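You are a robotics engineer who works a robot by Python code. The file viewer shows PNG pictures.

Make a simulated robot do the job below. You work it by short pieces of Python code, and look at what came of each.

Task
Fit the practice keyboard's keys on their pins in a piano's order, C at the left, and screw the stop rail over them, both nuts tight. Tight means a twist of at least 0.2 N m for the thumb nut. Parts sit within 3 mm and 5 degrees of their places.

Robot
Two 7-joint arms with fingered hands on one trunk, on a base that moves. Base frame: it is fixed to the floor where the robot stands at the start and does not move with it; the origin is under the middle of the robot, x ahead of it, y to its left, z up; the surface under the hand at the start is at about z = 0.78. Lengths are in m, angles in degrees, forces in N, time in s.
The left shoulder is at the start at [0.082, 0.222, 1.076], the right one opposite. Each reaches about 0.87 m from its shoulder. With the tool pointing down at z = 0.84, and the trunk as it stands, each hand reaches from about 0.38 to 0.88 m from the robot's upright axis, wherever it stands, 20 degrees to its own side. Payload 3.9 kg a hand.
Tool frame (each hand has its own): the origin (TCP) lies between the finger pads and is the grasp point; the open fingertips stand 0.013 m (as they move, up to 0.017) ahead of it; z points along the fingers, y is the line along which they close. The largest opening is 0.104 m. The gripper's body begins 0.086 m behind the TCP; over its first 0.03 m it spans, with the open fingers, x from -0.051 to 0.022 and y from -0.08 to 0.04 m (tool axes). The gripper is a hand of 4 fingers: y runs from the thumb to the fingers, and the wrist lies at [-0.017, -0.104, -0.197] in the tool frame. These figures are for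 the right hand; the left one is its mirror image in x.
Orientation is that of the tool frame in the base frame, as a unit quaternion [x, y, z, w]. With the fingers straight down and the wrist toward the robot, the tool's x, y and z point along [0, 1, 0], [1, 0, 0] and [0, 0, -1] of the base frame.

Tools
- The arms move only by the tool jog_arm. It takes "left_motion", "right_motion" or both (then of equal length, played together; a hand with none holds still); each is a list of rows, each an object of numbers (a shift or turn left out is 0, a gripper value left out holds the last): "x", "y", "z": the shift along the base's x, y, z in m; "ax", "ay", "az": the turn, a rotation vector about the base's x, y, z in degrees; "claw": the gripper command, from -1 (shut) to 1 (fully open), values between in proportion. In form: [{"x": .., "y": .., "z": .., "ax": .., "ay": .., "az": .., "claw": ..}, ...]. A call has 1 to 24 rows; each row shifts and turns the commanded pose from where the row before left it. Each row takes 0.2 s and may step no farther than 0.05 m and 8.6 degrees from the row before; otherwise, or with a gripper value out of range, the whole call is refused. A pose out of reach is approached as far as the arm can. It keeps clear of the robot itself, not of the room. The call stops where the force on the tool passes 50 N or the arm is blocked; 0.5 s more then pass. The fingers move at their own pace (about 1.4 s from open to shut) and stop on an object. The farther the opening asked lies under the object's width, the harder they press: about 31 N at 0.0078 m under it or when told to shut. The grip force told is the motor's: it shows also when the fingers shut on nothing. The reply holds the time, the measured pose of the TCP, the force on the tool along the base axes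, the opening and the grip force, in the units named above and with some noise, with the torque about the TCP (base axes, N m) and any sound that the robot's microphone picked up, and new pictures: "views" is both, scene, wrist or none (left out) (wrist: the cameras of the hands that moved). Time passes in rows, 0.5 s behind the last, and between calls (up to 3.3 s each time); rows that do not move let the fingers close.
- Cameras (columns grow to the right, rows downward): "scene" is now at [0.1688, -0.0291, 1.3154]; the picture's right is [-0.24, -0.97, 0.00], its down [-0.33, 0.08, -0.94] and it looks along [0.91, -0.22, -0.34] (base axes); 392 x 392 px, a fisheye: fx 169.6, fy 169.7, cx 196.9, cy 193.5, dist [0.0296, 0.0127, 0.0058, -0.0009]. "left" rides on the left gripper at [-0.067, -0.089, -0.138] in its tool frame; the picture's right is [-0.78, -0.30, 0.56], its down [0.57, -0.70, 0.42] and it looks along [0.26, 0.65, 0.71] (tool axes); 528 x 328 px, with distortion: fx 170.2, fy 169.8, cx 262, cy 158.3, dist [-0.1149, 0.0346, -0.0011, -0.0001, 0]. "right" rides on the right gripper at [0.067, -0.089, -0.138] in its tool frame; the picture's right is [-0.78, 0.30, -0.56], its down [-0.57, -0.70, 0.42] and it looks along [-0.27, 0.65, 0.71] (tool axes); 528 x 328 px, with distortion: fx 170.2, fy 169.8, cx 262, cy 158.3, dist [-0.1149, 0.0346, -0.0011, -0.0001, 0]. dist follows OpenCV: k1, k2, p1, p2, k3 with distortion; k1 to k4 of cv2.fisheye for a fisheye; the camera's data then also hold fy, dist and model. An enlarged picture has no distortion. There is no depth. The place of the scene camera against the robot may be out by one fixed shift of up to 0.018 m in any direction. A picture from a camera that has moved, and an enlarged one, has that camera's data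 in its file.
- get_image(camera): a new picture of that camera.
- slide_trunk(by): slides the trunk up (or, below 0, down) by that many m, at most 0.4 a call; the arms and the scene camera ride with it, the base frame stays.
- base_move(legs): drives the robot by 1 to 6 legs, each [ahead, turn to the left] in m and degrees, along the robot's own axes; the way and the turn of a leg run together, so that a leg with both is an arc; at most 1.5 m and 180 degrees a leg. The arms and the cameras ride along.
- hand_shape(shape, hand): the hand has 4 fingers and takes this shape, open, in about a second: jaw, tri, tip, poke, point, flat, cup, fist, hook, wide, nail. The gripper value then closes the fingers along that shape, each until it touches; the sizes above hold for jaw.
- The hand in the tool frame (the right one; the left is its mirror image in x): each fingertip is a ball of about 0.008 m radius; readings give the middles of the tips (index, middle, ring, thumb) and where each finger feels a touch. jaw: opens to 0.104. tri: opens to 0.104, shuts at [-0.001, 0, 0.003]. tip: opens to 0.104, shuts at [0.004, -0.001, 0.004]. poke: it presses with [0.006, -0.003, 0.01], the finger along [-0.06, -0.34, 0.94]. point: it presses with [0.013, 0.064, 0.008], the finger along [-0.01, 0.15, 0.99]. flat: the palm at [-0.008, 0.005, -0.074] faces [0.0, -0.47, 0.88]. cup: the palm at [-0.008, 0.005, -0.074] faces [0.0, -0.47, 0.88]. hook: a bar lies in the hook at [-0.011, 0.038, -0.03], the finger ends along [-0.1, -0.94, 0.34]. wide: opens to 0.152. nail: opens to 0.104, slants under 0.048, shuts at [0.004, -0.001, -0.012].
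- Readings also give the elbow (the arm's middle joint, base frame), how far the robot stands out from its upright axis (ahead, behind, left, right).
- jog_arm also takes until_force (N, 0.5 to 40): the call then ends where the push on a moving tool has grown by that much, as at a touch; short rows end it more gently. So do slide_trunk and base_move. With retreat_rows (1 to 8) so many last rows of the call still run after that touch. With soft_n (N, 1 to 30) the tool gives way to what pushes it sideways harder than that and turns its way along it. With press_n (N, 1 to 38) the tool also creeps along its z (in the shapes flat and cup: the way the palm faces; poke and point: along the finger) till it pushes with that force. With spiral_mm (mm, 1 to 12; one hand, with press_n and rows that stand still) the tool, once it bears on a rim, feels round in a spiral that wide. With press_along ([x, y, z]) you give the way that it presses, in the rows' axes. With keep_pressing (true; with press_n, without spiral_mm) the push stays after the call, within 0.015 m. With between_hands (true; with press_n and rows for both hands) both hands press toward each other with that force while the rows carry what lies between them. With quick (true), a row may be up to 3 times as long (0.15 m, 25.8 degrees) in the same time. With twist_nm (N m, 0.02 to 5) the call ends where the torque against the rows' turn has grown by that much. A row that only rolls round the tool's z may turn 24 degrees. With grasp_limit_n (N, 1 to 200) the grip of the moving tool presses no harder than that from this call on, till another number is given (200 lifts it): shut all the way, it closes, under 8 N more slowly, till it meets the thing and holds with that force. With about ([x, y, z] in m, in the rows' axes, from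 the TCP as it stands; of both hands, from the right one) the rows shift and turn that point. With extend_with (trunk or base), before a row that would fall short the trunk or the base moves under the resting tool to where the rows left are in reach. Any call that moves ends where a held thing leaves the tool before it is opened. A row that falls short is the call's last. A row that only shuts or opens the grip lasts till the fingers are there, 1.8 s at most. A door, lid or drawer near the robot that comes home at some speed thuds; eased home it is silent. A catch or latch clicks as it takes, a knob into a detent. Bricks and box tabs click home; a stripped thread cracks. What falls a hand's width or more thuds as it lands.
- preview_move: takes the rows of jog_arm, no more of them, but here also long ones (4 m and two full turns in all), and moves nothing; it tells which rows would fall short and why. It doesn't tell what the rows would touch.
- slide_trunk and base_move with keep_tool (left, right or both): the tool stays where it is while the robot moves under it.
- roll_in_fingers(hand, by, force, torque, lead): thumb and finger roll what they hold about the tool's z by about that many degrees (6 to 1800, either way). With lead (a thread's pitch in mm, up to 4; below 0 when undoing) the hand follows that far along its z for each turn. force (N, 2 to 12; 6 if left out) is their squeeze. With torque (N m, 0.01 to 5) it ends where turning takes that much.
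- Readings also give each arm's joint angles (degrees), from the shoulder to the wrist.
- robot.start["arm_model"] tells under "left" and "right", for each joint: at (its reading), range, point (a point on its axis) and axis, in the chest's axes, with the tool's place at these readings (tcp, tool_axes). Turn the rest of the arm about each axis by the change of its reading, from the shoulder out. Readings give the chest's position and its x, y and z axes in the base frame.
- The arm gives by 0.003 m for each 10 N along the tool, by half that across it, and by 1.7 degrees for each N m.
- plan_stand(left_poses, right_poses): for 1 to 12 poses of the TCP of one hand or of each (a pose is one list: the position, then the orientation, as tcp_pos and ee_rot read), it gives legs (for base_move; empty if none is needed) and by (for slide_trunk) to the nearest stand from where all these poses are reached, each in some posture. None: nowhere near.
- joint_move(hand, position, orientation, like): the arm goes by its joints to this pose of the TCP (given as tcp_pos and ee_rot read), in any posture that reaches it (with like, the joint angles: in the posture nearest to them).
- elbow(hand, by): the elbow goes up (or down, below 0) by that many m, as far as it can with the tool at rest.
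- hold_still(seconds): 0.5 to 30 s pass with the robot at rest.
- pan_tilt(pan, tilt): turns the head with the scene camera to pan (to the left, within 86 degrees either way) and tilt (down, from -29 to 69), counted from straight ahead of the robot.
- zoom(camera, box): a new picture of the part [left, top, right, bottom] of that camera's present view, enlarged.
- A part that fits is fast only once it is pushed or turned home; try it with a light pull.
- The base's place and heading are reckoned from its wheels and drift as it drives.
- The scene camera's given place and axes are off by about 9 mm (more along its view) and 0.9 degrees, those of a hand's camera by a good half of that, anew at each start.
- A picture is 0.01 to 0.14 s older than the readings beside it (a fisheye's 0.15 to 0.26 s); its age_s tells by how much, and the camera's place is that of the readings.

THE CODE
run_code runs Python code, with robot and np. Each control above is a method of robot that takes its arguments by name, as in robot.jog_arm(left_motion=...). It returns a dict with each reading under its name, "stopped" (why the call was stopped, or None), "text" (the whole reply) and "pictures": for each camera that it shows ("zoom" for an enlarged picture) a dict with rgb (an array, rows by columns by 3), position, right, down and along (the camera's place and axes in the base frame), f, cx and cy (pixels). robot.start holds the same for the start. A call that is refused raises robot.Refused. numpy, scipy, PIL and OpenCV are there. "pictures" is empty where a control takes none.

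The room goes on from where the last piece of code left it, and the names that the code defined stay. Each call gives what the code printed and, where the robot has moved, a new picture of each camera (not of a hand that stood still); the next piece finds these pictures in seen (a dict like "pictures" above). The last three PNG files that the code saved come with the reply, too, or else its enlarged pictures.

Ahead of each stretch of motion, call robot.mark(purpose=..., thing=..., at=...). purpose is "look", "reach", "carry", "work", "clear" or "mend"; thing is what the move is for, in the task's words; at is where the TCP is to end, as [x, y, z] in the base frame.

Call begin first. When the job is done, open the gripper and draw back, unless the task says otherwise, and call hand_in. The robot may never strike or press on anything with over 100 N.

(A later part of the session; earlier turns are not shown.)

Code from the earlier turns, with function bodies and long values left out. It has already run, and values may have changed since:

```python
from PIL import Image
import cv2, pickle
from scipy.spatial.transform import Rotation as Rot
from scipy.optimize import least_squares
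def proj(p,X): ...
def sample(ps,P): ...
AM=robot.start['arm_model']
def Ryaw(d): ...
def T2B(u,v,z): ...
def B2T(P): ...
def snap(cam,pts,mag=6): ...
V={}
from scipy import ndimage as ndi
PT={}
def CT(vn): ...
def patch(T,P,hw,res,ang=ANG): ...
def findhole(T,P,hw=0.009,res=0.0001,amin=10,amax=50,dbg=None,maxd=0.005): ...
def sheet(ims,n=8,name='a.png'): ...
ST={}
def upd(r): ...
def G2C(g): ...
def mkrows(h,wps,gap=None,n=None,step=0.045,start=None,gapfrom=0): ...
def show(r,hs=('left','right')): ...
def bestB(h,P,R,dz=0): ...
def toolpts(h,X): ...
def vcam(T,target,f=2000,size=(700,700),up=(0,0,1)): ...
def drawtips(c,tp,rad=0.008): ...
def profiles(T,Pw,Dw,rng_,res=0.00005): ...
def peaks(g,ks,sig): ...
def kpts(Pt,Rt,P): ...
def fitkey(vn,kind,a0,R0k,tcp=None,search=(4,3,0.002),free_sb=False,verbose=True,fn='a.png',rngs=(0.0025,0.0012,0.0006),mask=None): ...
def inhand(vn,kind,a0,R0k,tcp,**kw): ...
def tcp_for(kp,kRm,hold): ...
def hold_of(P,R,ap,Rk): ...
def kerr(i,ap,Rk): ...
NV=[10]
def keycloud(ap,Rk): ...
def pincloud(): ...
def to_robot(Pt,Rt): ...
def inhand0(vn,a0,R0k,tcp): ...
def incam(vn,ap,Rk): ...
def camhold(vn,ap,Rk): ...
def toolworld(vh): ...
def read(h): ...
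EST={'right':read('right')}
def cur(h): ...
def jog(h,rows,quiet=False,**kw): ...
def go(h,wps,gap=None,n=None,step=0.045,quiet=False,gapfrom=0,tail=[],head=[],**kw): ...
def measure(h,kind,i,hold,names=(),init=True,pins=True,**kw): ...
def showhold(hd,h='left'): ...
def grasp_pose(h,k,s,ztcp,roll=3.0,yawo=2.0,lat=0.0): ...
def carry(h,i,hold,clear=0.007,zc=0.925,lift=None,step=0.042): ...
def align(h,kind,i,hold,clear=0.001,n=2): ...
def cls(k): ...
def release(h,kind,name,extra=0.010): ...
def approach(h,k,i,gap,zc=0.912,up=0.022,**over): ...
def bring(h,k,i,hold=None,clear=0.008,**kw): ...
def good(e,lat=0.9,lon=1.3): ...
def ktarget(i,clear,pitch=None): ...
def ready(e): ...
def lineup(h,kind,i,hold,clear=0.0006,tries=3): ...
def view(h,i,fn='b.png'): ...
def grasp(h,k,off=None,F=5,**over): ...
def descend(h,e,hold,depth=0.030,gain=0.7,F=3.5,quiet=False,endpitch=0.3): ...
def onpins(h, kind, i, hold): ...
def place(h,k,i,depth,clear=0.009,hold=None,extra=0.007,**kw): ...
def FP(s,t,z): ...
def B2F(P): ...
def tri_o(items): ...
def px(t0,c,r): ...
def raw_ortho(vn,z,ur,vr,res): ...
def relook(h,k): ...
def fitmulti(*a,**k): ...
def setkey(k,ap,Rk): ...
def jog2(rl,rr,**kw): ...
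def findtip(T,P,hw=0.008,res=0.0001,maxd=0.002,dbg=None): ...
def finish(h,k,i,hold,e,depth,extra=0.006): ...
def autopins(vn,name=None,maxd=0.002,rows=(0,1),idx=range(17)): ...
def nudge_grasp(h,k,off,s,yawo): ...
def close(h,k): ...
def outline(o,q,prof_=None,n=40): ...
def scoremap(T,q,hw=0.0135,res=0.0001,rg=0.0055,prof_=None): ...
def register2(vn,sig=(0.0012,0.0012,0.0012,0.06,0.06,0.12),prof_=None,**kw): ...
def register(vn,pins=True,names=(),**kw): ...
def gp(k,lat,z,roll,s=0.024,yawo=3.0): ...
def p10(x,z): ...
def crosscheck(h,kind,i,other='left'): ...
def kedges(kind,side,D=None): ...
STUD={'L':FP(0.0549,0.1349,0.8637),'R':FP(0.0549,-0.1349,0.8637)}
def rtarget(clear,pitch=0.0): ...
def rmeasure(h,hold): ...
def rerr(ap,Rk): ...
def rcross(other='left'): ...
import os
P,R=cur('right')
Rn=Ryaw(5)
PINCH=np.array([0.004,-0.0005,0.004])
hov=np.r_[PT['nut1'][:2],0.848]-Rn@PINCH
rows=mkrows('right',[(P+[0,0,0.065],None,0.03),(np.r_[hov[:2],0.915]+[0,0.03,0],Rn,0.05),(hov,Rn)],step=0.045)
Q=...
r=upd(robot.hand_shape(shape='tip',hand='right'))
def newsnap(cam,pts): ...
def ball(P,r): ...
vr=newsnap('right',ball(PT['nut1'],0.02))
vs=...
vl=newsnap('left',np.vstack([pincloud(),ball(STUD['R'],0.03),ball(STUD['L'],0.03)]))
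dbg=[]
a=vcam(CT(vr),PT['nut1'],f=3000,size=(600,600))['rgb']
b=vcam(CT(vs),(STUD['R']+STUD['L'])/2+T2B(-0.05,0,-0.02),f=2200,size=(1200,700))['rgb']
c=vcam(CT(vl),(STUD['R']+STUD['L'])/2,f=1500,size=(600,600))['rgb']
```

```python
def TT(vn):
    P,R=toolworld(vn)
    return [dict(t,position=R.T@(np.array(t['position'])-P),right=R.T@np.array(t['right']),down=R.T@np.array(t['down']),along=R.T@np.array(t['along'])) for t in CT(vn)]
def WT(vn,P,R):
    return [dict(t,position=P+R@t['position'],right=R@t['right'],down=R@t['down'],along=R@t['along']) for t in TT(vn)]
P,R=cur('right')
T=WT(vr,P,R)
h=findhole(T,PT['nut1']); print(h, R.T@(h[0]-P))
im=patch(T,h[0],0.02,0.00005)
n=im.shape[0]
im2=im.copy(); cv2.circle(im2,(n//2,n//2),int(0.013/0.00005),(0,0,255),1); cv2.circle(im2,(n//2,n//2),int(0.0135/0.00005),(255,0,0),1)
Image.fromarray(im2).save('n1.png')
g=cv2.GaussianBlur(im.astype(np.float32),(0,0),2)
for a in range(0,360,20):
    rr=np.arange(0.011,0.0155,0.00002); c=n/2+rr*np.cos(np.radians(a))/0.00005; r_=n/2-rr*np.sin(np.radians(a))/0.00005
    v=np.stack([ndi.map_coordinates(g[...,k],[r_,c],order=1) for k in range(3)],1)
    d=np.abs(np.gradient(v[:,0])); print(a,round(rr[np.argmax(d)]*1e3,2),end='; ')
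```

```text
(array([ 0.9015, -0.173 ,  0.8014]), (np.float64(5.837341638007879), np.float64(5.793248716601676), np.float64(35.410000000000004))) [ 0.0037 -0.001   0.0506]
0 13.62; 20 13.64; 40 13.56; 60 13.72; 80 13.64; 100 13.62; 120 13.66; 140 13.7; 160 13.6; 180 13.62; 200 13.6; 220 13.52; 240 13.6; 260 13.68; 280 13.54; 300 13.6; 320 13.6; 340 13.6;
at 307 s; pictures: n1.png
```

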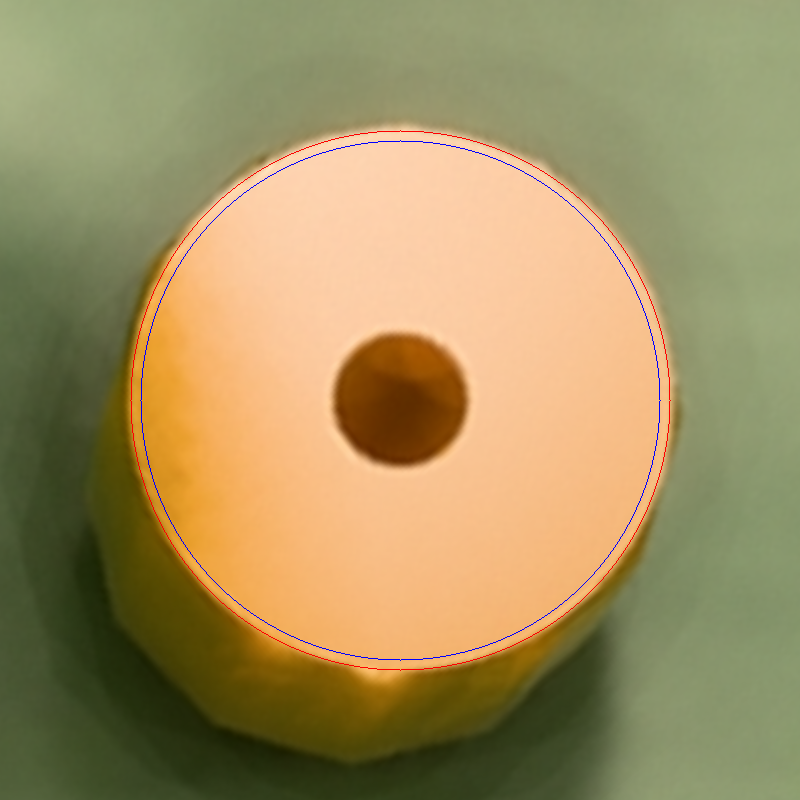

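```python
nutp=h[0].copy()
tg=np.r_[nutp[:2],0.8018]-R@np.array([0.0045,-0.0005,0])
robot.mark(purpose='reach',thing='thumb nut',at=list(map(float,tg)))
r=go('right',[(tg,None)],gap=0.042,n=6,until_force=5)
print(ST['right_fingertips'], read('right')[0]-tg)
if not r['stopped']:
    ST['right_touch']=None
    r=jog('right',[{'claw':-1}],grasp_limit_n=12)
    print(ST['right_fingertips'],ST['right_touch'])
```

```text
right uvz [ 0.9167 -0.0742  0.8018] yaw 5.00 tilt [0. 0.] F [0.4, -0.3, -0.3] T [0.01, -0.01, 0.01] gap 0.0416 grip 0.0 q [71.0, 68.9, -83.2, 70.8, 94.2, -36.3, 6.2]
clock: 309.6 | right joints allow a turn about the tool's z of: [110.0, -30.0]
[[0.0094, 0.0269, 0.0038], [-0.0109, -0.0037, -0.0461], [-0.0305, -0.0074, -0.0534], [-0.0002, -0.0303, 0.0032]] [ 0.0006  0.0006 -0.0008]
right uvz [ 0.9167 -0.0742  0.8018] yaw 5.00 tilt [0. 0.] F [-0.5, -1.3, -0.6] T [-0.01, 0.0, 0.0] gap 0.0268 grip 0.3 q [71.0, 68.9, -83.2, 70.9, 94.2, -36.3, 6.2]
clock: 310.5 | left_mean force: [-0.06, 0.11, 0.35] | right_mean force: [-0.04, -0.02, 0.09] | right_touch: [[0.0079, 0.0124, 0.0041], -, -, [0.0019, -0.0182, 0.0066]] | right joints allow a turn about the tool's z of: [110.0, -30.0]
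[[0.0081, 0.019, 0.0041], [-0.0109, -0.0037, -0.0461], [-0.0305, -0.0074, -0.0534], [0.0001, -0.0215, 0.003]] [[0.0079, 0.0124, 0.0041], None, None, [0.0019, -0.0182, 0.0066]]
at 311 s; pictures: scene, right
```

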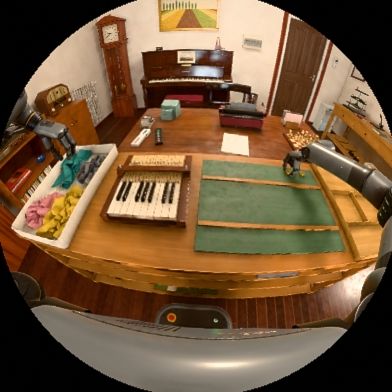

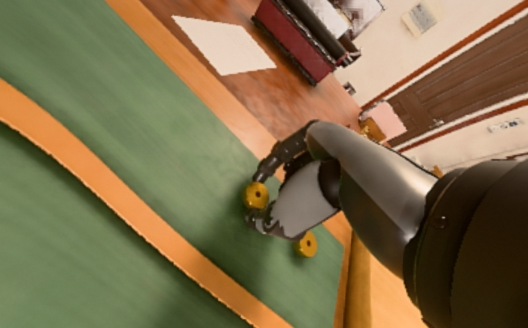

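```python
vr=newsnap('right',ball(nutp,0.022))
P,R=cur('right'); T=WT(vr,P,R)
h=findhole(T,nutp); print(h, R.T@(h[0]-P))
c=vcam(T,nutp,f=2500,size=(800,800)); drawtips(c,toolpts('right',[ST['right_fingertips'][0],ST['right_fingertips'][3]]))
Image.fromarray(c['rgb']).save('n1.png')
r=robot.get_image(camera='right'); print({k:v for k,v in r.items() if k not in('pictures',)})
```

```text
(array([ 0.9014, -0.1733,  0.8014]), (np.float64(5.992949121072567), np.float64(5.740552600542303), np.float64(36.02))) [ 0.0042 -0.0006  0.0004]
{'stopped': None, 'text': 'taken', 'taken': ''}
at 311 s; pictures: n1.png
```

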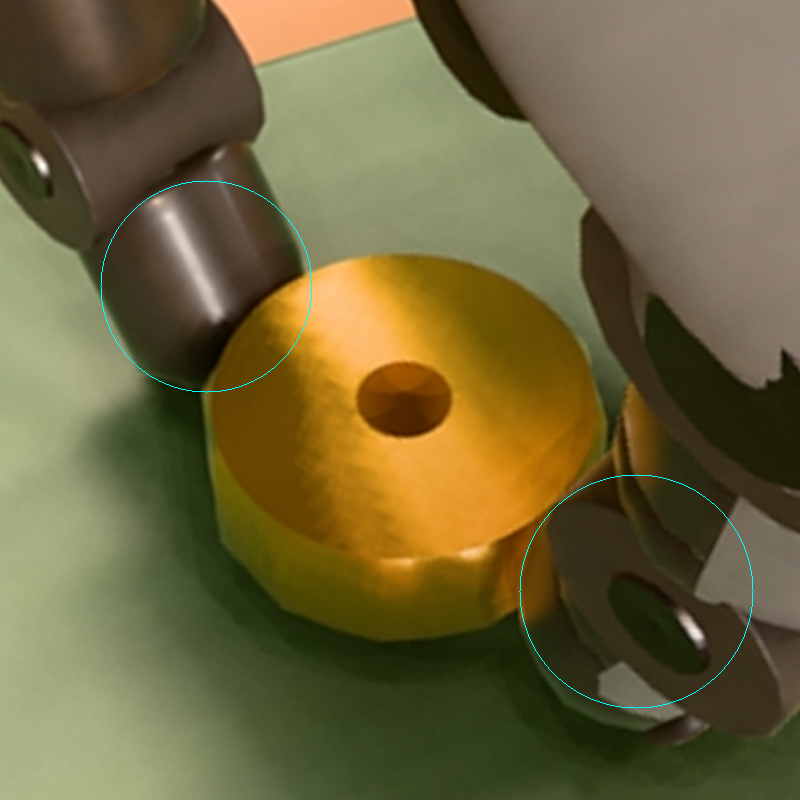

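```python
HOLD=R.T@(h[0]-P)   # nut top centre in the tool frame
Rs=Ryaw(30)
top=STUD['R']+[0,0,0.014+0.021]
tg=top-Rs@HOLD
robot.mark(purpose='carry',thing='thumb nut',at=list(map(float,STUD['R']+[0,0,0.014]-Rs@HOLD)))
r=jog('right',[{'z':0.004}],quiet=True); print(ST['right_gripper_force'],ST['right_finger_gap'],ST['right_ft_force'])
if ST['right_gripper_force']>6:
    P,R=cur('right')
    r=go('right',[(P+[0,0.01,0.085],None,0.06),(tg+[0,-0.04,0.012],Rs,0.03),(tg,Rs)],step=0.042,tail=[{'x':0}])
    print(ST['right_fingertips'],ST['right_touch'])
```

```text
12.1 0.0229 [0.1, -0.1, 0.3]
right uvz [0.828  0.3849 0.8991] yaw 30.00 tilt [ 0. -0.] F [0.4, 0.6, -0.7] T [0.01, -0.01, 0.0] gap 0.0225 grip 11.6 q [90.6, 42.7, -84.7, 95.8, 70.6, -50.1, 45.5]
clock: 314.7 | right_touch: [[0.008, 0.0112, 0.0045], -, -, [0.0011, -0.0128, 0.0023]] | right joints allow a turn about the tool's z of: [120.0, -80.0]
[[0.0076, 0.0174, 0.0035], [-0.011, -0.002, -0.0584], [-0.0303, -0.0047, -0.0647], [0.0004, -0.0185, 0.0029]] [[0.008, 0.0112, 0.0045], None, None, [0.0011, -0.0128, 0.0023]]
at 315 s; pictures: scene, right
```

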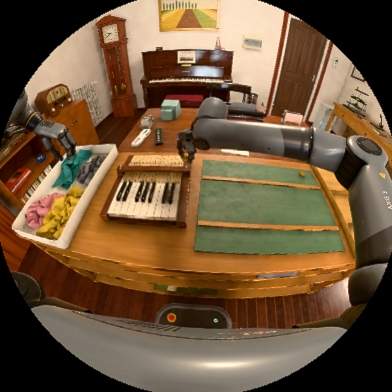

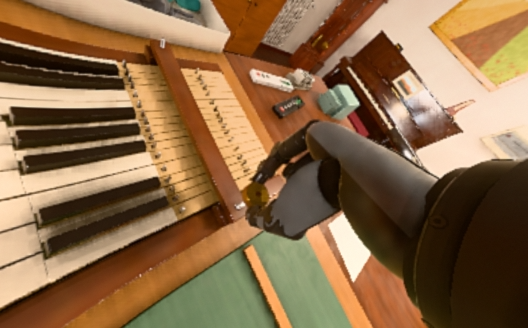

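```python
P,R=cur('right'); nt=P+R@HOLD
cl=np.vstack([pincloud(),ball(nt,0.022),ball(STUD['R'],0.015)])
vr=newsnap('right',cl); vl=newsnap('left',cl); vs=newsnap('scene',cl)
for v_ in (vr,vl,vs): register2(v_)
Pw,Rw=toolworld(vr); print('tool true - est',(Pw-P)*1e3,np.degrees(Rot.from_matrix(Rw@R.T).as_rotvec()))
def circ(C,r,ax=(0,0,1),n=48):
    ax=np.asarray(ax,float); e1=np.cross(ax,[1,0,0]); e1/=np.linalg.norm(e1); e2=np.cross(ax,e1); a=np.linspace(0,2*np.pi,n,endpoint=False)
    return C+r*(np.cos(a)[:,None]*e1+np.sin(a)[:,None]*e2)
def dots(c,X,col=(0,255,255)):
    for q in proj(c,np.asarray(X)): cv2.circle(c['rgb'],(int(round(q[0])),int(round(q[1]))),1,col,-1)
def nutview(vn,nt,st,ax=(0,0,1),w=0.07,size=600,mark=True):
    T=CT(vn); mid=(nt+st)/2-[0,0,0.006]; d=np.linalg.norm(mid-T[0]['position']); c=vcam(T,mid,f=size*d/w,size=(size,size))
    if mark:
        ax=np.asarray(ax,float)
        dots(c,circ(nt,0.0135,ax)); dots(c,circ(nt,0.0033,ax,16)); dots(c,circ(nt-0.014*ax,0.0135,ax),(255,0,255)); dots(c,circ(st,0.002,n=10),(0,0,255)); dots(c,circ(st-[0,0,0.0123],0.003,n=14),(0,0,255))
    return c['rgb']
ntw=Pw+Rw@HOLD
sheet([nutview(v_,ntw,STUD['R']) for v_ in (vr,vl,vs)]+[nutview(v_,ntw,STUD['R'],mark=False) for v_ in (vr,vl,vs)],3,'n1.png')
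print((ntw-STUD['R'])*1e3)
```

```text
r122 outlines front/rear [16, 15] of 33 median mm 0.15 shift [ 0.37  0.45 -0.11] [-0.    0.02 -0.05]
l123 outlines front/rear [8, 2] of 12 median mm 0.19 shift [-0.04 -0.78  1.42] [-0.04 -0.02  0.  ]
s124 outlines front/rear [12, 12] of 28 median mm 0.20 shift [-0.15 -0.26  0.96] [ 0.01 -0.05 -0.  ]
tool true - est [-0.0788  1.8135 -1.4699] [ 0.0037 -0.5138 -0.0546]
[-0.0696  1.8169 33.5043]
at 315 s; pictures: n1.png
```

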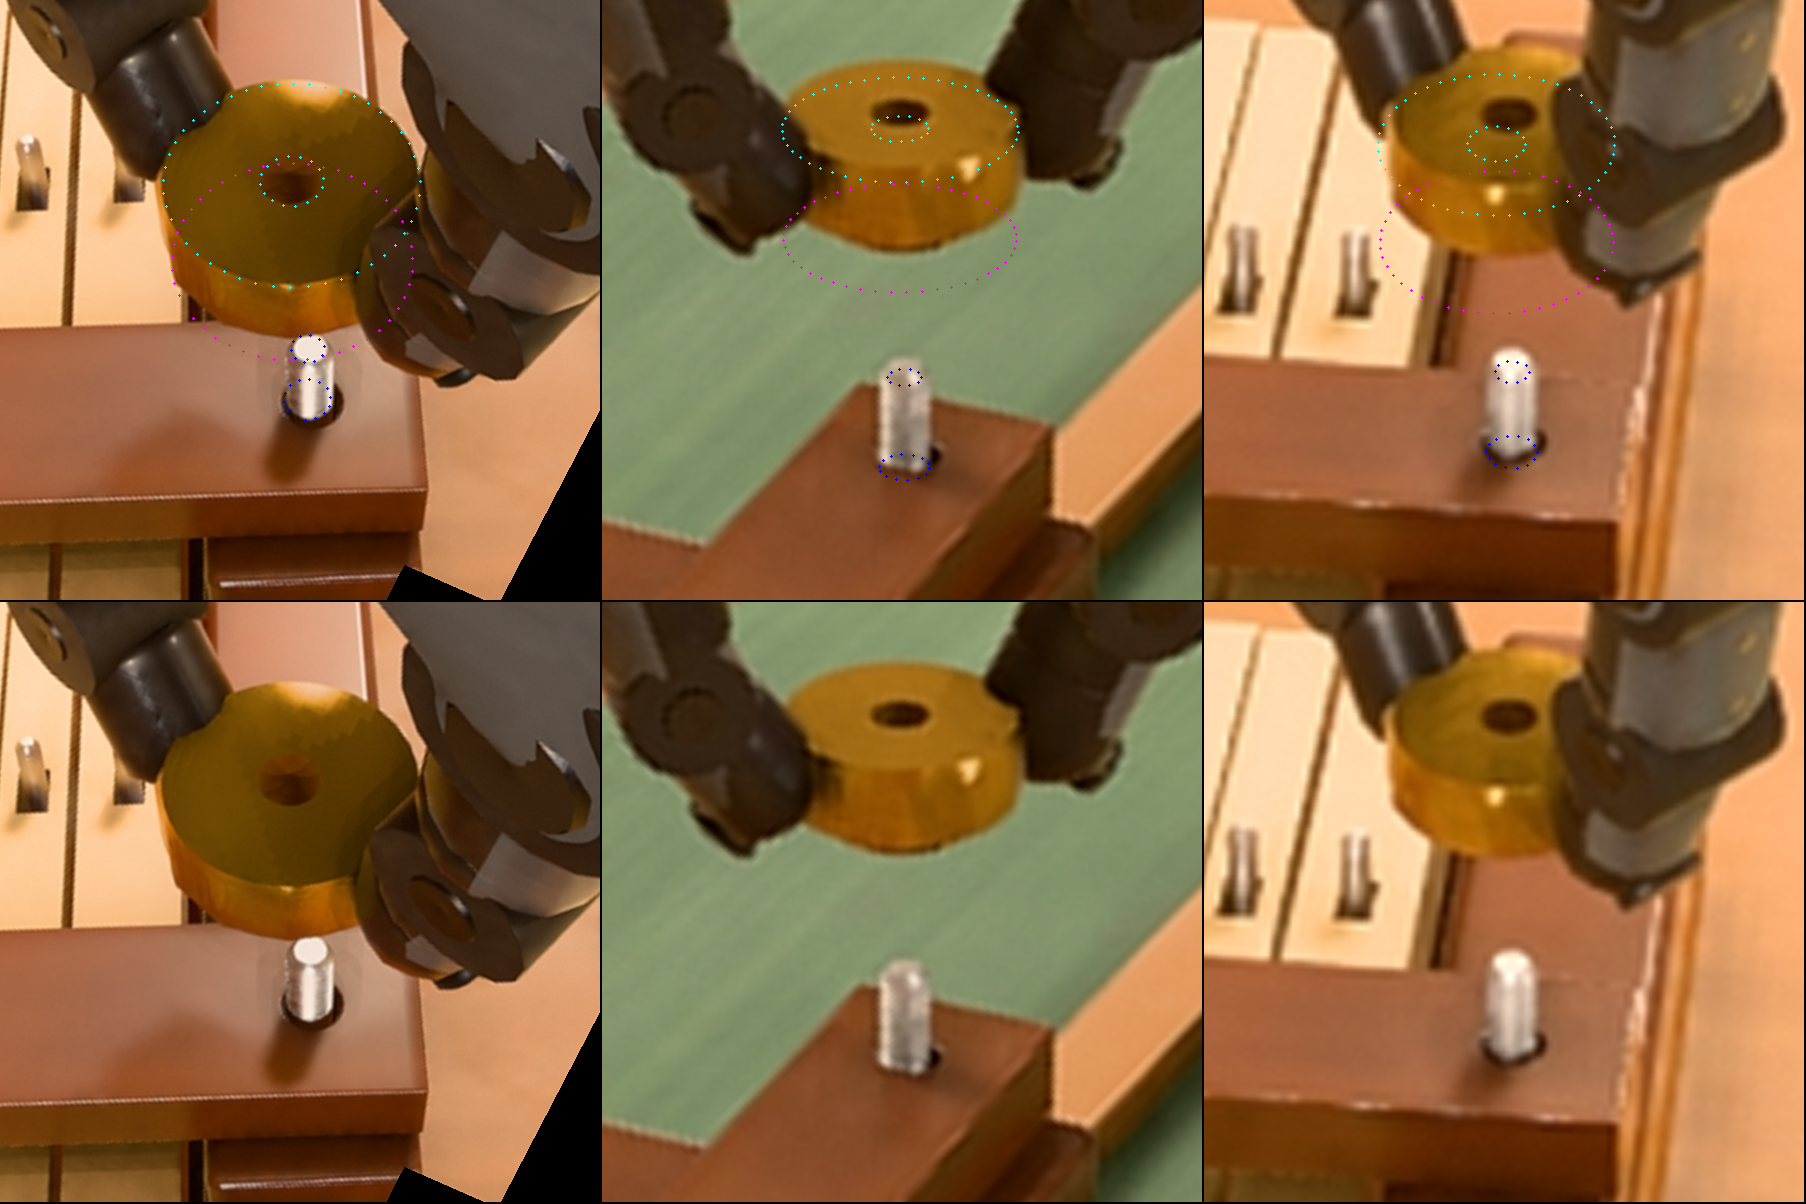

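```python
def fitnut(T,C0,ax0=(0,0,1),rad=0.0136,fn=None,skip=None):
    C=np.array(C0,float); ax=np.array(ax0,float); o=T[0]['position']
    for it in range(3):
        e1=np.cross([0,1,0],ax); e1/=np.linalg.norm(e1); e2=np.cross(ax,e1); E=[]
        for r0,n,w in ((rad,72,0.0009),(0.0034,24,0.0007)):
            for a in np.linspace(0,2*np.pi,n,endpoint=False):
                rr=np.arange(r0-w,r0+w,0.00002); d=np.cos(a)*e1+np.sin(a)*e2; t=np.cross(ax,d)
                X=C+rr[None,:,None]*d+np.array([-0.0002,0,0.0002])[:,None,None]*t
                v=ndi.gaussian_filter1d(sample(T,X).astype(float).mean(0),5,axis=0); g=np.linalg.norm(np.gradient(v,axis=0),axis=1); k=np.argmax(g[5:-5])+5
                if g[k]>0.45 and 5<k<len(rr)-6: E.append((C+rr[k]*d,r0>0.01,g[k]))
        X=np.array([e[0] for e in E]); big=np.array([e[1] for e in E]); D=X-o
        def f(x):
            a_=np.r_[x[3:5],1.]; a_/=np.linalg.norm(a_); t=((x[:3]-o)@a_)/(D@a_); Y=o+D*t[:,None]
            return (np.linalg.norm(Y-x[:3],axis=1)-np.where(big,rad,x[5]))*1e3
        s=least_squares(f,np.r_[C,ax[:2]/ax[2],0.0034],loss='cauchy',f_scale=0.06,x_scale=[1e-3]*3+[0.03,0.03,1e-3]); C=s.x[:3]; ax=np.r_[s.x[3:5],1.]; ax/=np.linalg.norm(ax)
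    ok=abs(s.fun)<0.12
    c=vcam(T,C,f=700*np.linalg.norm(C-o)/0.045,size=(700,700)); dots(c,X[ok],(0,255,0)); 
    if (~ok).any(): dots(c,X[~ok],(255,0,0))
    print('nut top',np.round(C,4),'tilt deg',np.round(np.degrees(ax[:2]),2),'hole r %.2f'%(s.x[5]*1e3),'inliers',int((ok&big).sum()),int((ok&~big).sum()))
    return C,ax,c['rgb']
C,ax,im=fitnut(CT(vr),ntw); print((C-ntw)*1e3,(C-STUD['R'])*1e3)
C0,ax0,im0=fitnut(WT('r118',np.array([0.9029,-0.1766,0.852]),Ryaw(5)),nutp)
sheet([im,im0],2,'n1.png')
```

```text
nut top [0.8643 0.294  0.8968] tilt deg [-0.3   0.69] hole r 3.38 inliers 49 13
[ 0.7973  0.1121 -0.431 ] [ 0.7277  1.9291 33.0733]
nut top [ 0.9014 -0.1729  0.8018] tilt deg [ 0.28 -0.24] hole r 3.35 inliers 70 24
at 315 s; pictures: n1.png
```

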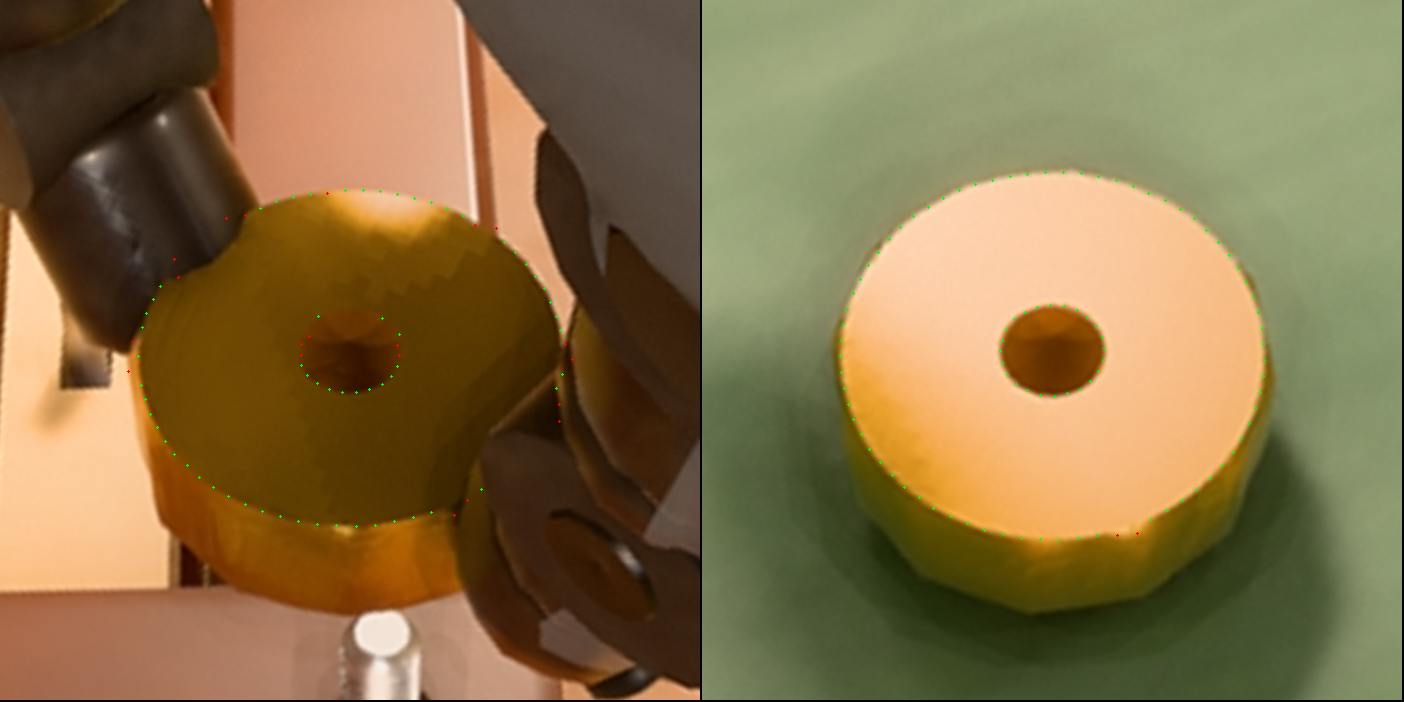

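```python
P0,R=cur('right'); ZT0=ntw[2]-P0[2]
rows=[{'x':-0.0001,'y':-0.0010,'z':-0.005},{'x':-0.0001,'y':-0.00085,'z':-0.006},{'z':-0.004},{'z':-0.002}]+[{'z':-0.001}]*14
r=jog('right',rows,until_force=2)
P,R=cur('right'); print('down mm',(P-P0)*1e3,ST['right_fingertips'])
```

```text
STOPPED stopped in row 16 (right hand): the force on the tool changed by as much as was asked; the commanded pose now lies on the row's line, as far along as the tool got
right uvz [0.8284 0.3848 0.8694] yaw 30.00 tilt [0.41 0.03] F [-0.1, 0.8, -3.2] T [0.01, -0.03, -0.04] gap 0.0223 grip 11.6 q [87.9, 42.1, -85.9, 95.6, 67.1, -48.3, 46.8]
clock: 318.4 | right_touch: [[0.0083, 0.0135, 0.004], -, -, [0.0017, -0.0132, 0.0032]] | right joints allow a turn about the tool's z of: [120.0, -80.0] | stopped in row 16 (right hand): the force on the tool changed by as much as was asked; the commanded pose now lies on the row's line, as far along as the tool got
down mm [  0.3551  -0.1219 -29.6531] [[0.0076, 0.0174, 0.0035], [-0.011, -0.002, -0.0584], [-0.0303, -0.0047, -0.0647], [0.0004, -0.0185, 0.0029]]
at 318 s; pictures: scene, right
```

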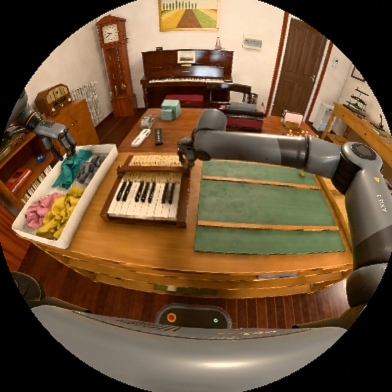

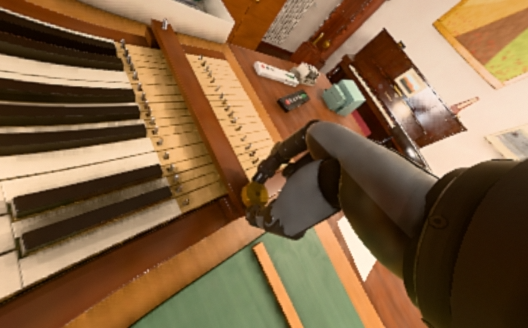

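```python
def look3(cams=('right','left','scene'),st='R',fit=True):
    P,R=cur('right'); nt=P+R@HOLD
    cl=np.vstack([pincloud(),ball(nt,0.022),ball(STUD[st],0.015)])
    vs_=[newsnap(c,cl) for c in cams]
    for v_ in vs_: register2(v_)
    Pw,Rw=toolworld(vs_[0]); print('tool true',np.round(Pw,4),'minus est',(Pw-P)*1e3,np.degrees(Rot.from_matrix(Rw@R.T).as_rotvec()))
    return vs_,Pw,Rw
vs_,Pw,Rw=look3()
ntw=Pw+Rw@HOLD; print((ntw-STUD['R'])*1e3)
C,ax,im=fitnut(CT(vs_[0]),ntw); print((C-STUD['R'])*1e3)
sheet([nutview(v_,ntw,ntw-[0,0,0.004],mark=False,w=0.06) for v_ in vs_],3,'n1.png')
```

```text
r125 outlines front/rear [14, 12] of 26 median mm 0.11 shift [-1.37 -0.4   0.59] [0.04 0.03 0.07]
l126 outlines front/rear [9, 1] of 12 median mm 0.18 shift [ 0.65 -1.38  0.92] [-0.02 -0.   -0.05]
s127 outlines front/rear [12, 7] of 24 median mm 0.20 shift [-0.86 -0.6   1.58] [-0.   -0.06  0.01]
tool true [0.8665 0.2879 0.8696] minus est [-0.1019 -0.718   0.1644] [ 0.0219 -0.0433 -0.0057]
[ 0.2592 -0.8383  5.4907]
nut top [0.8647 0.2917 0.8684] tilt deg [0.12 0.59] hole r 3.40 inliers 43 15
[ 1.0799 -0.4122  4.7285]
at 318 s; pictures: n1.png
```

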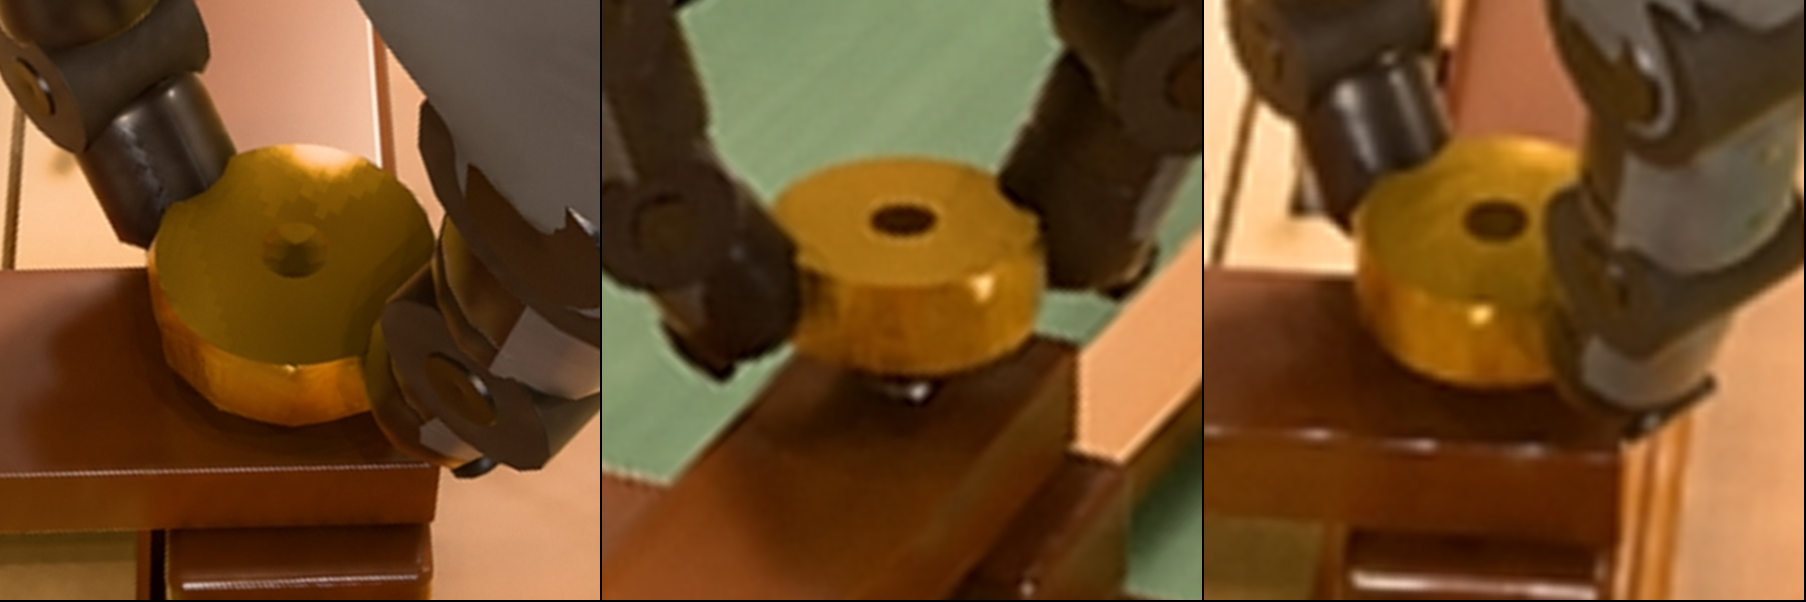

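```python
P,R=cur('right')
robot.mark(purpose='work',thing='thumb nut',at=list(map(float,P-[0,0,0.007])))
ab=R@np.array([0.0042,-0.0006,0])
rows=[{'az':-46/6,'z':-0.0001,'y':0.00006} for _ in range(6)]
r=upd(robot.jog_arm(right_motion=rows,about=list(map(float,ab)),twist_nm=0.2))
EST['right']=read('right'); show(r,('right',))
z0=read('right')[0][2]
if not r['stopped']:
    r=upd(robot.roll_in_fingers(hand='right',by=540,lead=1.0,torque=0.3))
    EST['right']=read('right'); show(r,('right',)); print(r['text']); print(read('right')[0][2]-z0)
```

```text
right uvz [0.8239 0.3826 0.8701] yaw -15.94 tilt [-0.02 -0.16] F [-1.4, 0.9, -3.5] T [0.0, 0.0, 0.04] gap 0.0219 grip 12.0 q [89.6, 32.2, -86.7, 93.1, 55.3, -77.6, 96.2]
clock: 320.0 | right_touch: [[0.0071, 0.0116, 0.0027], -, -, [0.0012, -0.0127, 0.003]] | right joints allow a turn about the tool's z of: [70.0, -130.0]
right uvz [0.8243 0.3906 0.8684] yaw -16.99 tilt [-0.28 -0.2 ] F [-0.1, 1.1, -1.2] T [-0.03, 0.04, 0.0] gap 0.0294 grip 0.1 q [78.4, 26.4, -73.3, 89.3, 45.0, -87.1, 89.6]
clock: 384.9 | left_mean force: [0.07, -0.11, -0.04] | right_mean force: [-0.18, 0.32, -0.39] | fingers rolled: 540.0 | strokes: 8
clock: 384.9
left_tcp_pos: [0.7829, 0.6973, 1.0005]
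left_ee_rot: [0.996, 0.089, -0.001, -0.002]
left_ft_force: [0.4, 0.3, -0.4]
left_mean force: [0.07, -0.11, -0.04]
left_ft_torque: [0.01, -0.02, 0.0]
left_finger_gap: 0.0165
left_gripper_force: 0.0
left_shape: tri
left_fingertips: [[-0.0084, 0.016, 0.0033], [0.0107, 0.0164, 0.0037], [0.0301, -0.0076, -0.0538], [-0.0003, -0.0176, 0.0027]]
left_joint angles: [44.0, 94.8, -25.8, 83.2, 130.5, -91.9, -63.7]
left_elbow: [0.4388, 0.7801, 1.129]
right_tcp_pos: [0.8632, 0.2948, 0.8684]
right_ee_rot: [0.804, 0.595, -0.003, 0.0]
right_ft_force: [-0.1, 1.1, -1.2]
right_mean force: [-0.18, 0.32, -0.39]
right_ft_torque: [-0.03, 0.04, 0.0]
right_finger_gap: 0.0294
right_gripper_force: 0.1
right_shape: tip
right_fingertips: [[0.0091, 0.0214, 0.0037], [-0.0112, -0.0034, -0.0457], [-0.0294, -0.0068, -0.0542], [0.0001, -0.0239, 0.003]]
right_joint angles: [78.4, 26.4, -73.3, 89.3, 45.0, -87.1, 89.6]
right_elbow: [0.5738, 0.0109, 1.0455]
trunk travel left (down, up): [-0.527, 0.413]
robot x, y, heading: [0.2247, 0.2996, -6.5]
stands out: [0.683, 0.241, 0.606, 0.31]
chest position: [0.2282, 0.3026, 1.073]
chest axes: [[0.9939, -0.1099, -0.0002], [0.1099, 0.9939, -0.0002], [0.0002, 0.0002, 1.0]]
head pan, tilt: [2.9, 47.9]
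fingers rolled: 540.0
strokes: 8
-0.0017000000000000348
at 385 s; pictures: scene, right
```

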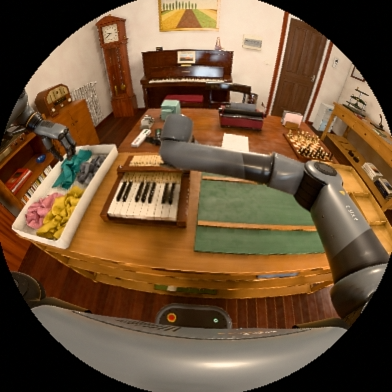

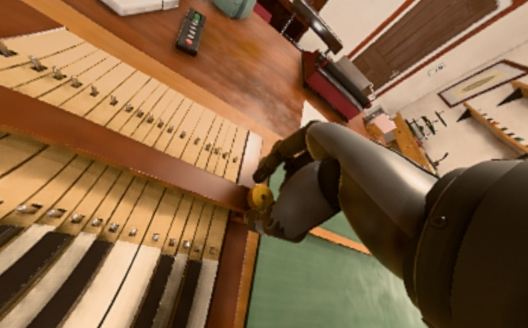

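```python
def look3(cams=('right','left'),st='R',zt=0.004):
    nt=STUD[st]+[0,0,zt]
    cl=np.vstack([pincloud(),ball(nt,0.022),ball(STUD[st],0.015)])
    vs_=[newsnap(c,cl) for c in cams]
    for v_ in vs_: register2(v_)
    P,R=cur('right'); Pw,Rw=toolworld(vs_[0]); print('tool true',np.round(Pw,4),'minus est',(Pw-P)*1e3,np.degrees(Rot.from_matrix(Rw@R.T).as_rotvec()))
    return vs_,Pw,Rw
vs_,Pw,Rw=look3()
T=CT(vs_[0]); o=T[0]['position']
nt=STUD['R']+[0,0,0.0035]
C,ax,im=fitnut(T,nt); print((C-STUD['R'])*1e3)
d=C-o; t=((STUD['R']-o)[:2]@d[:2])/(d[:2]@d[:2]); print('on axis',(o+t*d-STUD['R'])*1e3,'in tool',Rw.T@(o+t*d-Pw))
sheet([nutview(v_,nt,nt-[0,0,0.004],mark=False,w=0.06) for v_ in vs_]+[im[50:650,50:650]],3,'n1.png')
```

```text
r128 outlines front/rear [5, 16] of 25 median mm 0.14 shift [-0.38  1.62 -0.24] [ 0.02 -0.01 -0.  ]
l129 outlines front/rear [8, 2] of 12 median mm 0.12 shift [ 0.71 -1.26  0.89] [-0.03  0.01 -0.05]
tool true [0.8647 0.2943 0.868 ] minus est [ 1.4691 -0.5014 -0.3747] [-0.1374 -0.0387 -0.0102]
nut top [0.8643 0.2911 0.8671] tilt deg [ 0.11 -0.2 ] hole r 3.42 inliers 46 21
[ 0.6451 -0.9444  3.4019]
on axis [0.0181 0.0118 4.82  ] in tool [-0.0024 -0.0003 -0.0005]
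at 385 s; pictures: n1.png
```

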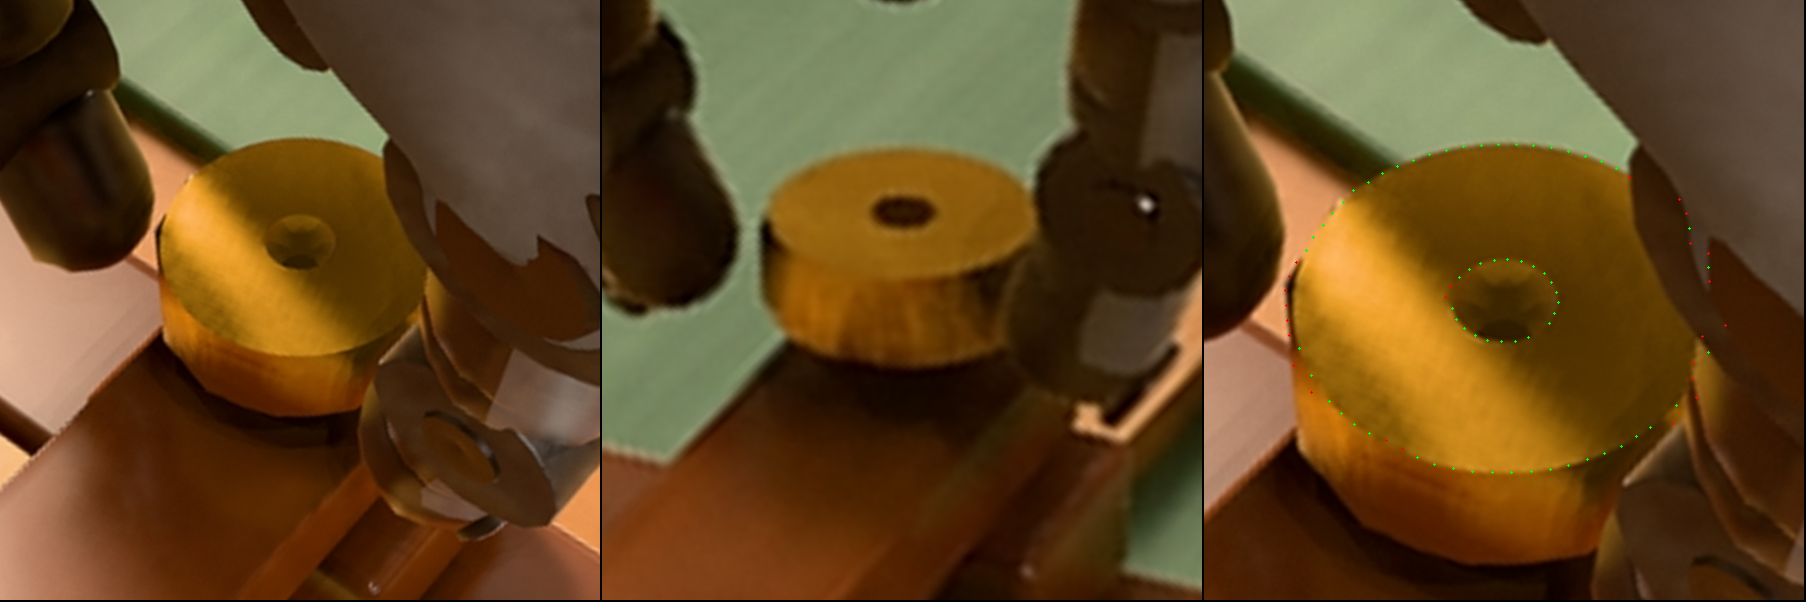

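```python
EST['right']=(Pw.copy(),Rw.copy())
off=Rw.T@(STUD['R']+[0,0,0.00482]-Pw)
d=Rw@np.array([off[0]-0.0045,off[1]+0.0007,0])+[0,0,0.0005]
print(d)
r=jog('right',[dict(x=float(d[0]),y=float(d[1]),z=float(d[2]))])
p0=cur('right')[0]
r=upd(robot.roll_in_fingers(hand='right',by=1440,lead=0.9,torque=0.3))
EST['right']=read('right'); show(r,('right',)); print((read('right')[0]-p0)*1e3)
```

```text
[-0.0017 -0.0067  0.0005]
right uvz [0.8249 0.3834 0.8686] yaw -17.00 tilt [-0.24 -0.34] F [0.0, -0.3, 0.0] T [0.0, 0.02, -0.02] gap 0.0294 grip 0.1 q [77.9, 27.7, -73.0, 90.7, 44.8, -87.3, 89.5]
clock: 385.5 | right joints allow a turn about the tool's z of: [70.0, -130.0]
right uvz [0.8245 0.3885 0.8661] yaw -61.40 tilt [-0.5  -0.36] F [0.8, -0.2, -1.2] T [-0.01, 0.03, 0.02] gap 0.0318 grip 0.1 q [66.9, -8.4, -39.9, 55.3, 4.1, -115.2, 100.4]
clock: 453.1 | left_mean force: [-0.29, 0.1, 0.03] | right_mean force: [0.47, 0.09, -0.06] | fingers rolled: 710.0 | strokes: 8
[ 0.2369  5.1343 -2.4725]
at 453 s; pictures: scene, right
```

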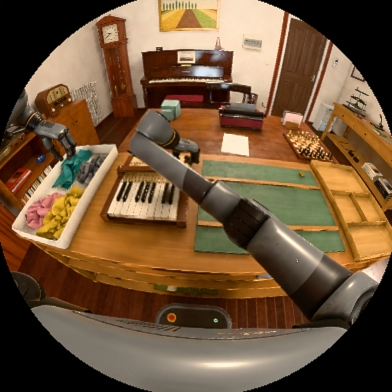

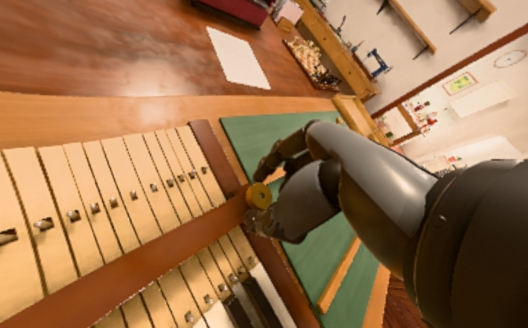

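```python
print(r['stopped']); print('\n'.join(l for l in r['text'].split('\n') if not l.startswith('left_')))
def nutcheck(st,zt,cams=('right','left','scene')):
    vs_,Pw,Rw=look3(cams,st,zt)
    T=CT(vs_[0]); o=T[0]['position']; nt=STUD[st]+[0,0,zt]
    best=None
    for dz in (-0.001,0,0.001):
        C,ax,im=fitnut(T,nt+[0,0,dz])
        d=C-o; t=((STUD[st]-o)[:2]@d[:2])/(d[:2]@d[:2]); Q=o+t*d; print('on axis',(Q-STUD[st])*1e3,'in tool',Rw.T@(Q-Pw))
        if dz==0: best=(Q,im)
    sheet([nutview(v_,nt,nt-[0,0,0.004],mark=False,w=0.06) for v_ in vs_]+[best[1][50:650,50:650]],2,'n1.png')
    return best[0],Pw,Rw,vs_
Q,Pw,Rw,vs_=nutcheck('R',0.0025)
```

```text
None
clock: 453.1
right_tcp_pos: [0.8632, 0.2927, 0.8661]
right_ee_rot: [0.969, 0.247, -0.005, 0.002]
right_ft_force: [0.8, -0.2, -1.2]
right_mean force: [0.47, 0.09, -0.06]
right_ft_torque: [-0.01, 0.03, 0.02]
right_finger_gap: 0.0318
right_gripper_force: 0.1
right_shape: tip
right_fingertips: [[0.0091, 0.0214, 0.0037], [-0.0112, -0.0043, -0.0466], [-0.0294, -0.0068, -0.0542], [0.0007, -0.0249, 0.0038]]
right_joint angles: [66.9, -8.4, -39.9, 55.3, 4.1, -115.2, 100.4]
right_elbow: [0.5426, 0.1621, 0.9692]
trunk travel left (down, up): [-0.526, 0.414]
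robot x, y, heading: [0.2247, 0.2996, -6.5]
stands out: [0.677, 0.241, 0.606, 0.301]
chest position: [0.2282, 0.3027, 1.0729]
chest axes: [[0.9939, -0.1099, -0.0002], [0.1099, 0.9939, -0.0002], [0.0002, 0.0002, 1.0]]
head pan, tilt: [2.9, 47.9]
fingers rolled: 710.0
strokes: 8
r130 outlines front/rear [5, 9] of 17 median mm 0.16 shift [ 0.01 -0.1  -0.13] [-0.01 -0.01 -0.02]
l131 outlines front/rear [8, 1] of 12 median mm 0.14 shift [ 0.54 -1.18  0.94] [-0.03 -0.01 -0.04]
s132 outlines front/rear [10, 3] of 15 median mm 0.16 shift [ 0.54 -0.51  1.02] [ 0.03 -0.01  0.03]
tool true [0.8636 0.2922 0.8651] minus est [ 0.4145 -0.5468 -1.0422] [ 0.0477  0.0934 -0.0823]
nut top [0.8637 0.2914 0.8652] tilt deg [-0.19 -0.37] hole r 3.38 inliers 58 21
on axis [ 0.2227 -0.04    2.3167] in tool [ 0.0001  0.0002 -0.001 ]
nut top [0.8637 0.2914 0.8652] tilt deg [-0.17 -0.39] hole r 3.38 inliers 57 21
on axis [ 0.2203 -0.0396  2.3159] in tool [ 0.0001  0.0002 -0.001 ]
nut top [0.8637 0.2914 0.8652] tilt deg [-0.16 -0.4 ] hole r 3.38 inliers 56 21
on axis [ 0.2224 -0.04    2.3163] in tool [ 0.0001  0.0002 -0.001 ]
at 453 s; pictures: n1.png
```

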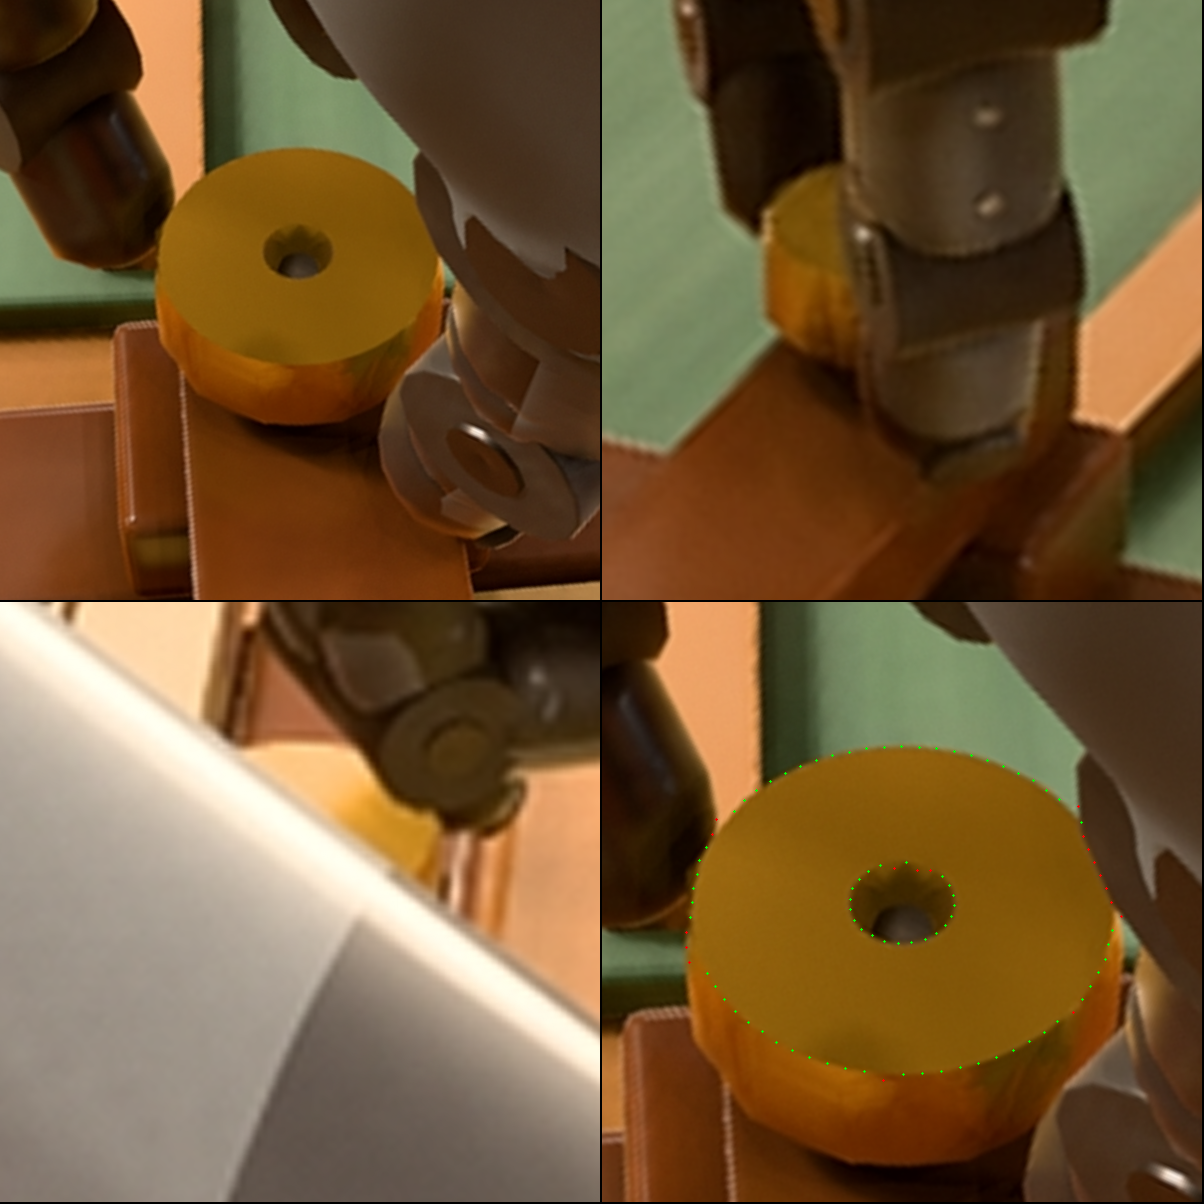

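```python
EST['right']=(Pw.copy(),Rw.copy())
Rt=Ryaw(5); tg=np.r_[STUD['R'][:2],Q[2]-0.0002]-Rt@np.array([0.0043,-0.0007,0])
print(tg-Pw)
r=go('right',[(tg,Rt)],gap=0.036,n=9,head=[{'claw':G2C(0.036)}])
ST['right_touch']=None
r=jog('right',[{'claw':-1},{'x':0},{'x':0}],grasp_limit_n=25)
print(ST['right_fingertips'])
```

```text
[ 0.0011 -0.0043  0.0008]
right uvz [0.8265 0.3839 0.8658] yaw 5.00 tilt [-0.  0.] F [-0.7, 0.0, -0.9] T [-0.01, -0.01, 0.0] gap 0.0354 grip 0.0 q [59.9, 22.4, -52.8, 92.1, 31.9, -83.5, 56.3]
clock: 455.7 | right joints allow a turn about the tool's z of: [90.0, -110.0]
right uvz [0.8265 0.3839 0.8658] yaw 5.00 tilt [-0.  0.] F [0.5, 2.5, 0.4] T [-0.01, -0.04, -0.01] gap 0.018 grip 25.2 q [59.9, 22.3, -52.9, 92.0, 31.8, -83.5, 56.5]
clock: 457.5 | left_mean force: [-0.12, 0.0, 0.04] | right_mean force: [0.66, 1.16, 0.12] | right_touch: [[0.0065, 0.0122, 0.004], -, -, [-0.0003, -0.0135, 0.0023]] | right joints allow a turn about the tool's z of: [90.0, -110.0]
[[0.0088, 0.0159, 0.0038], [-0.0116, -0.0037, -0.0545], [-0.0306, -0.0072, -0.0618], [-0.0031, -0.0184, 0.0025]]
at 458 s; pictures: scene, right
```

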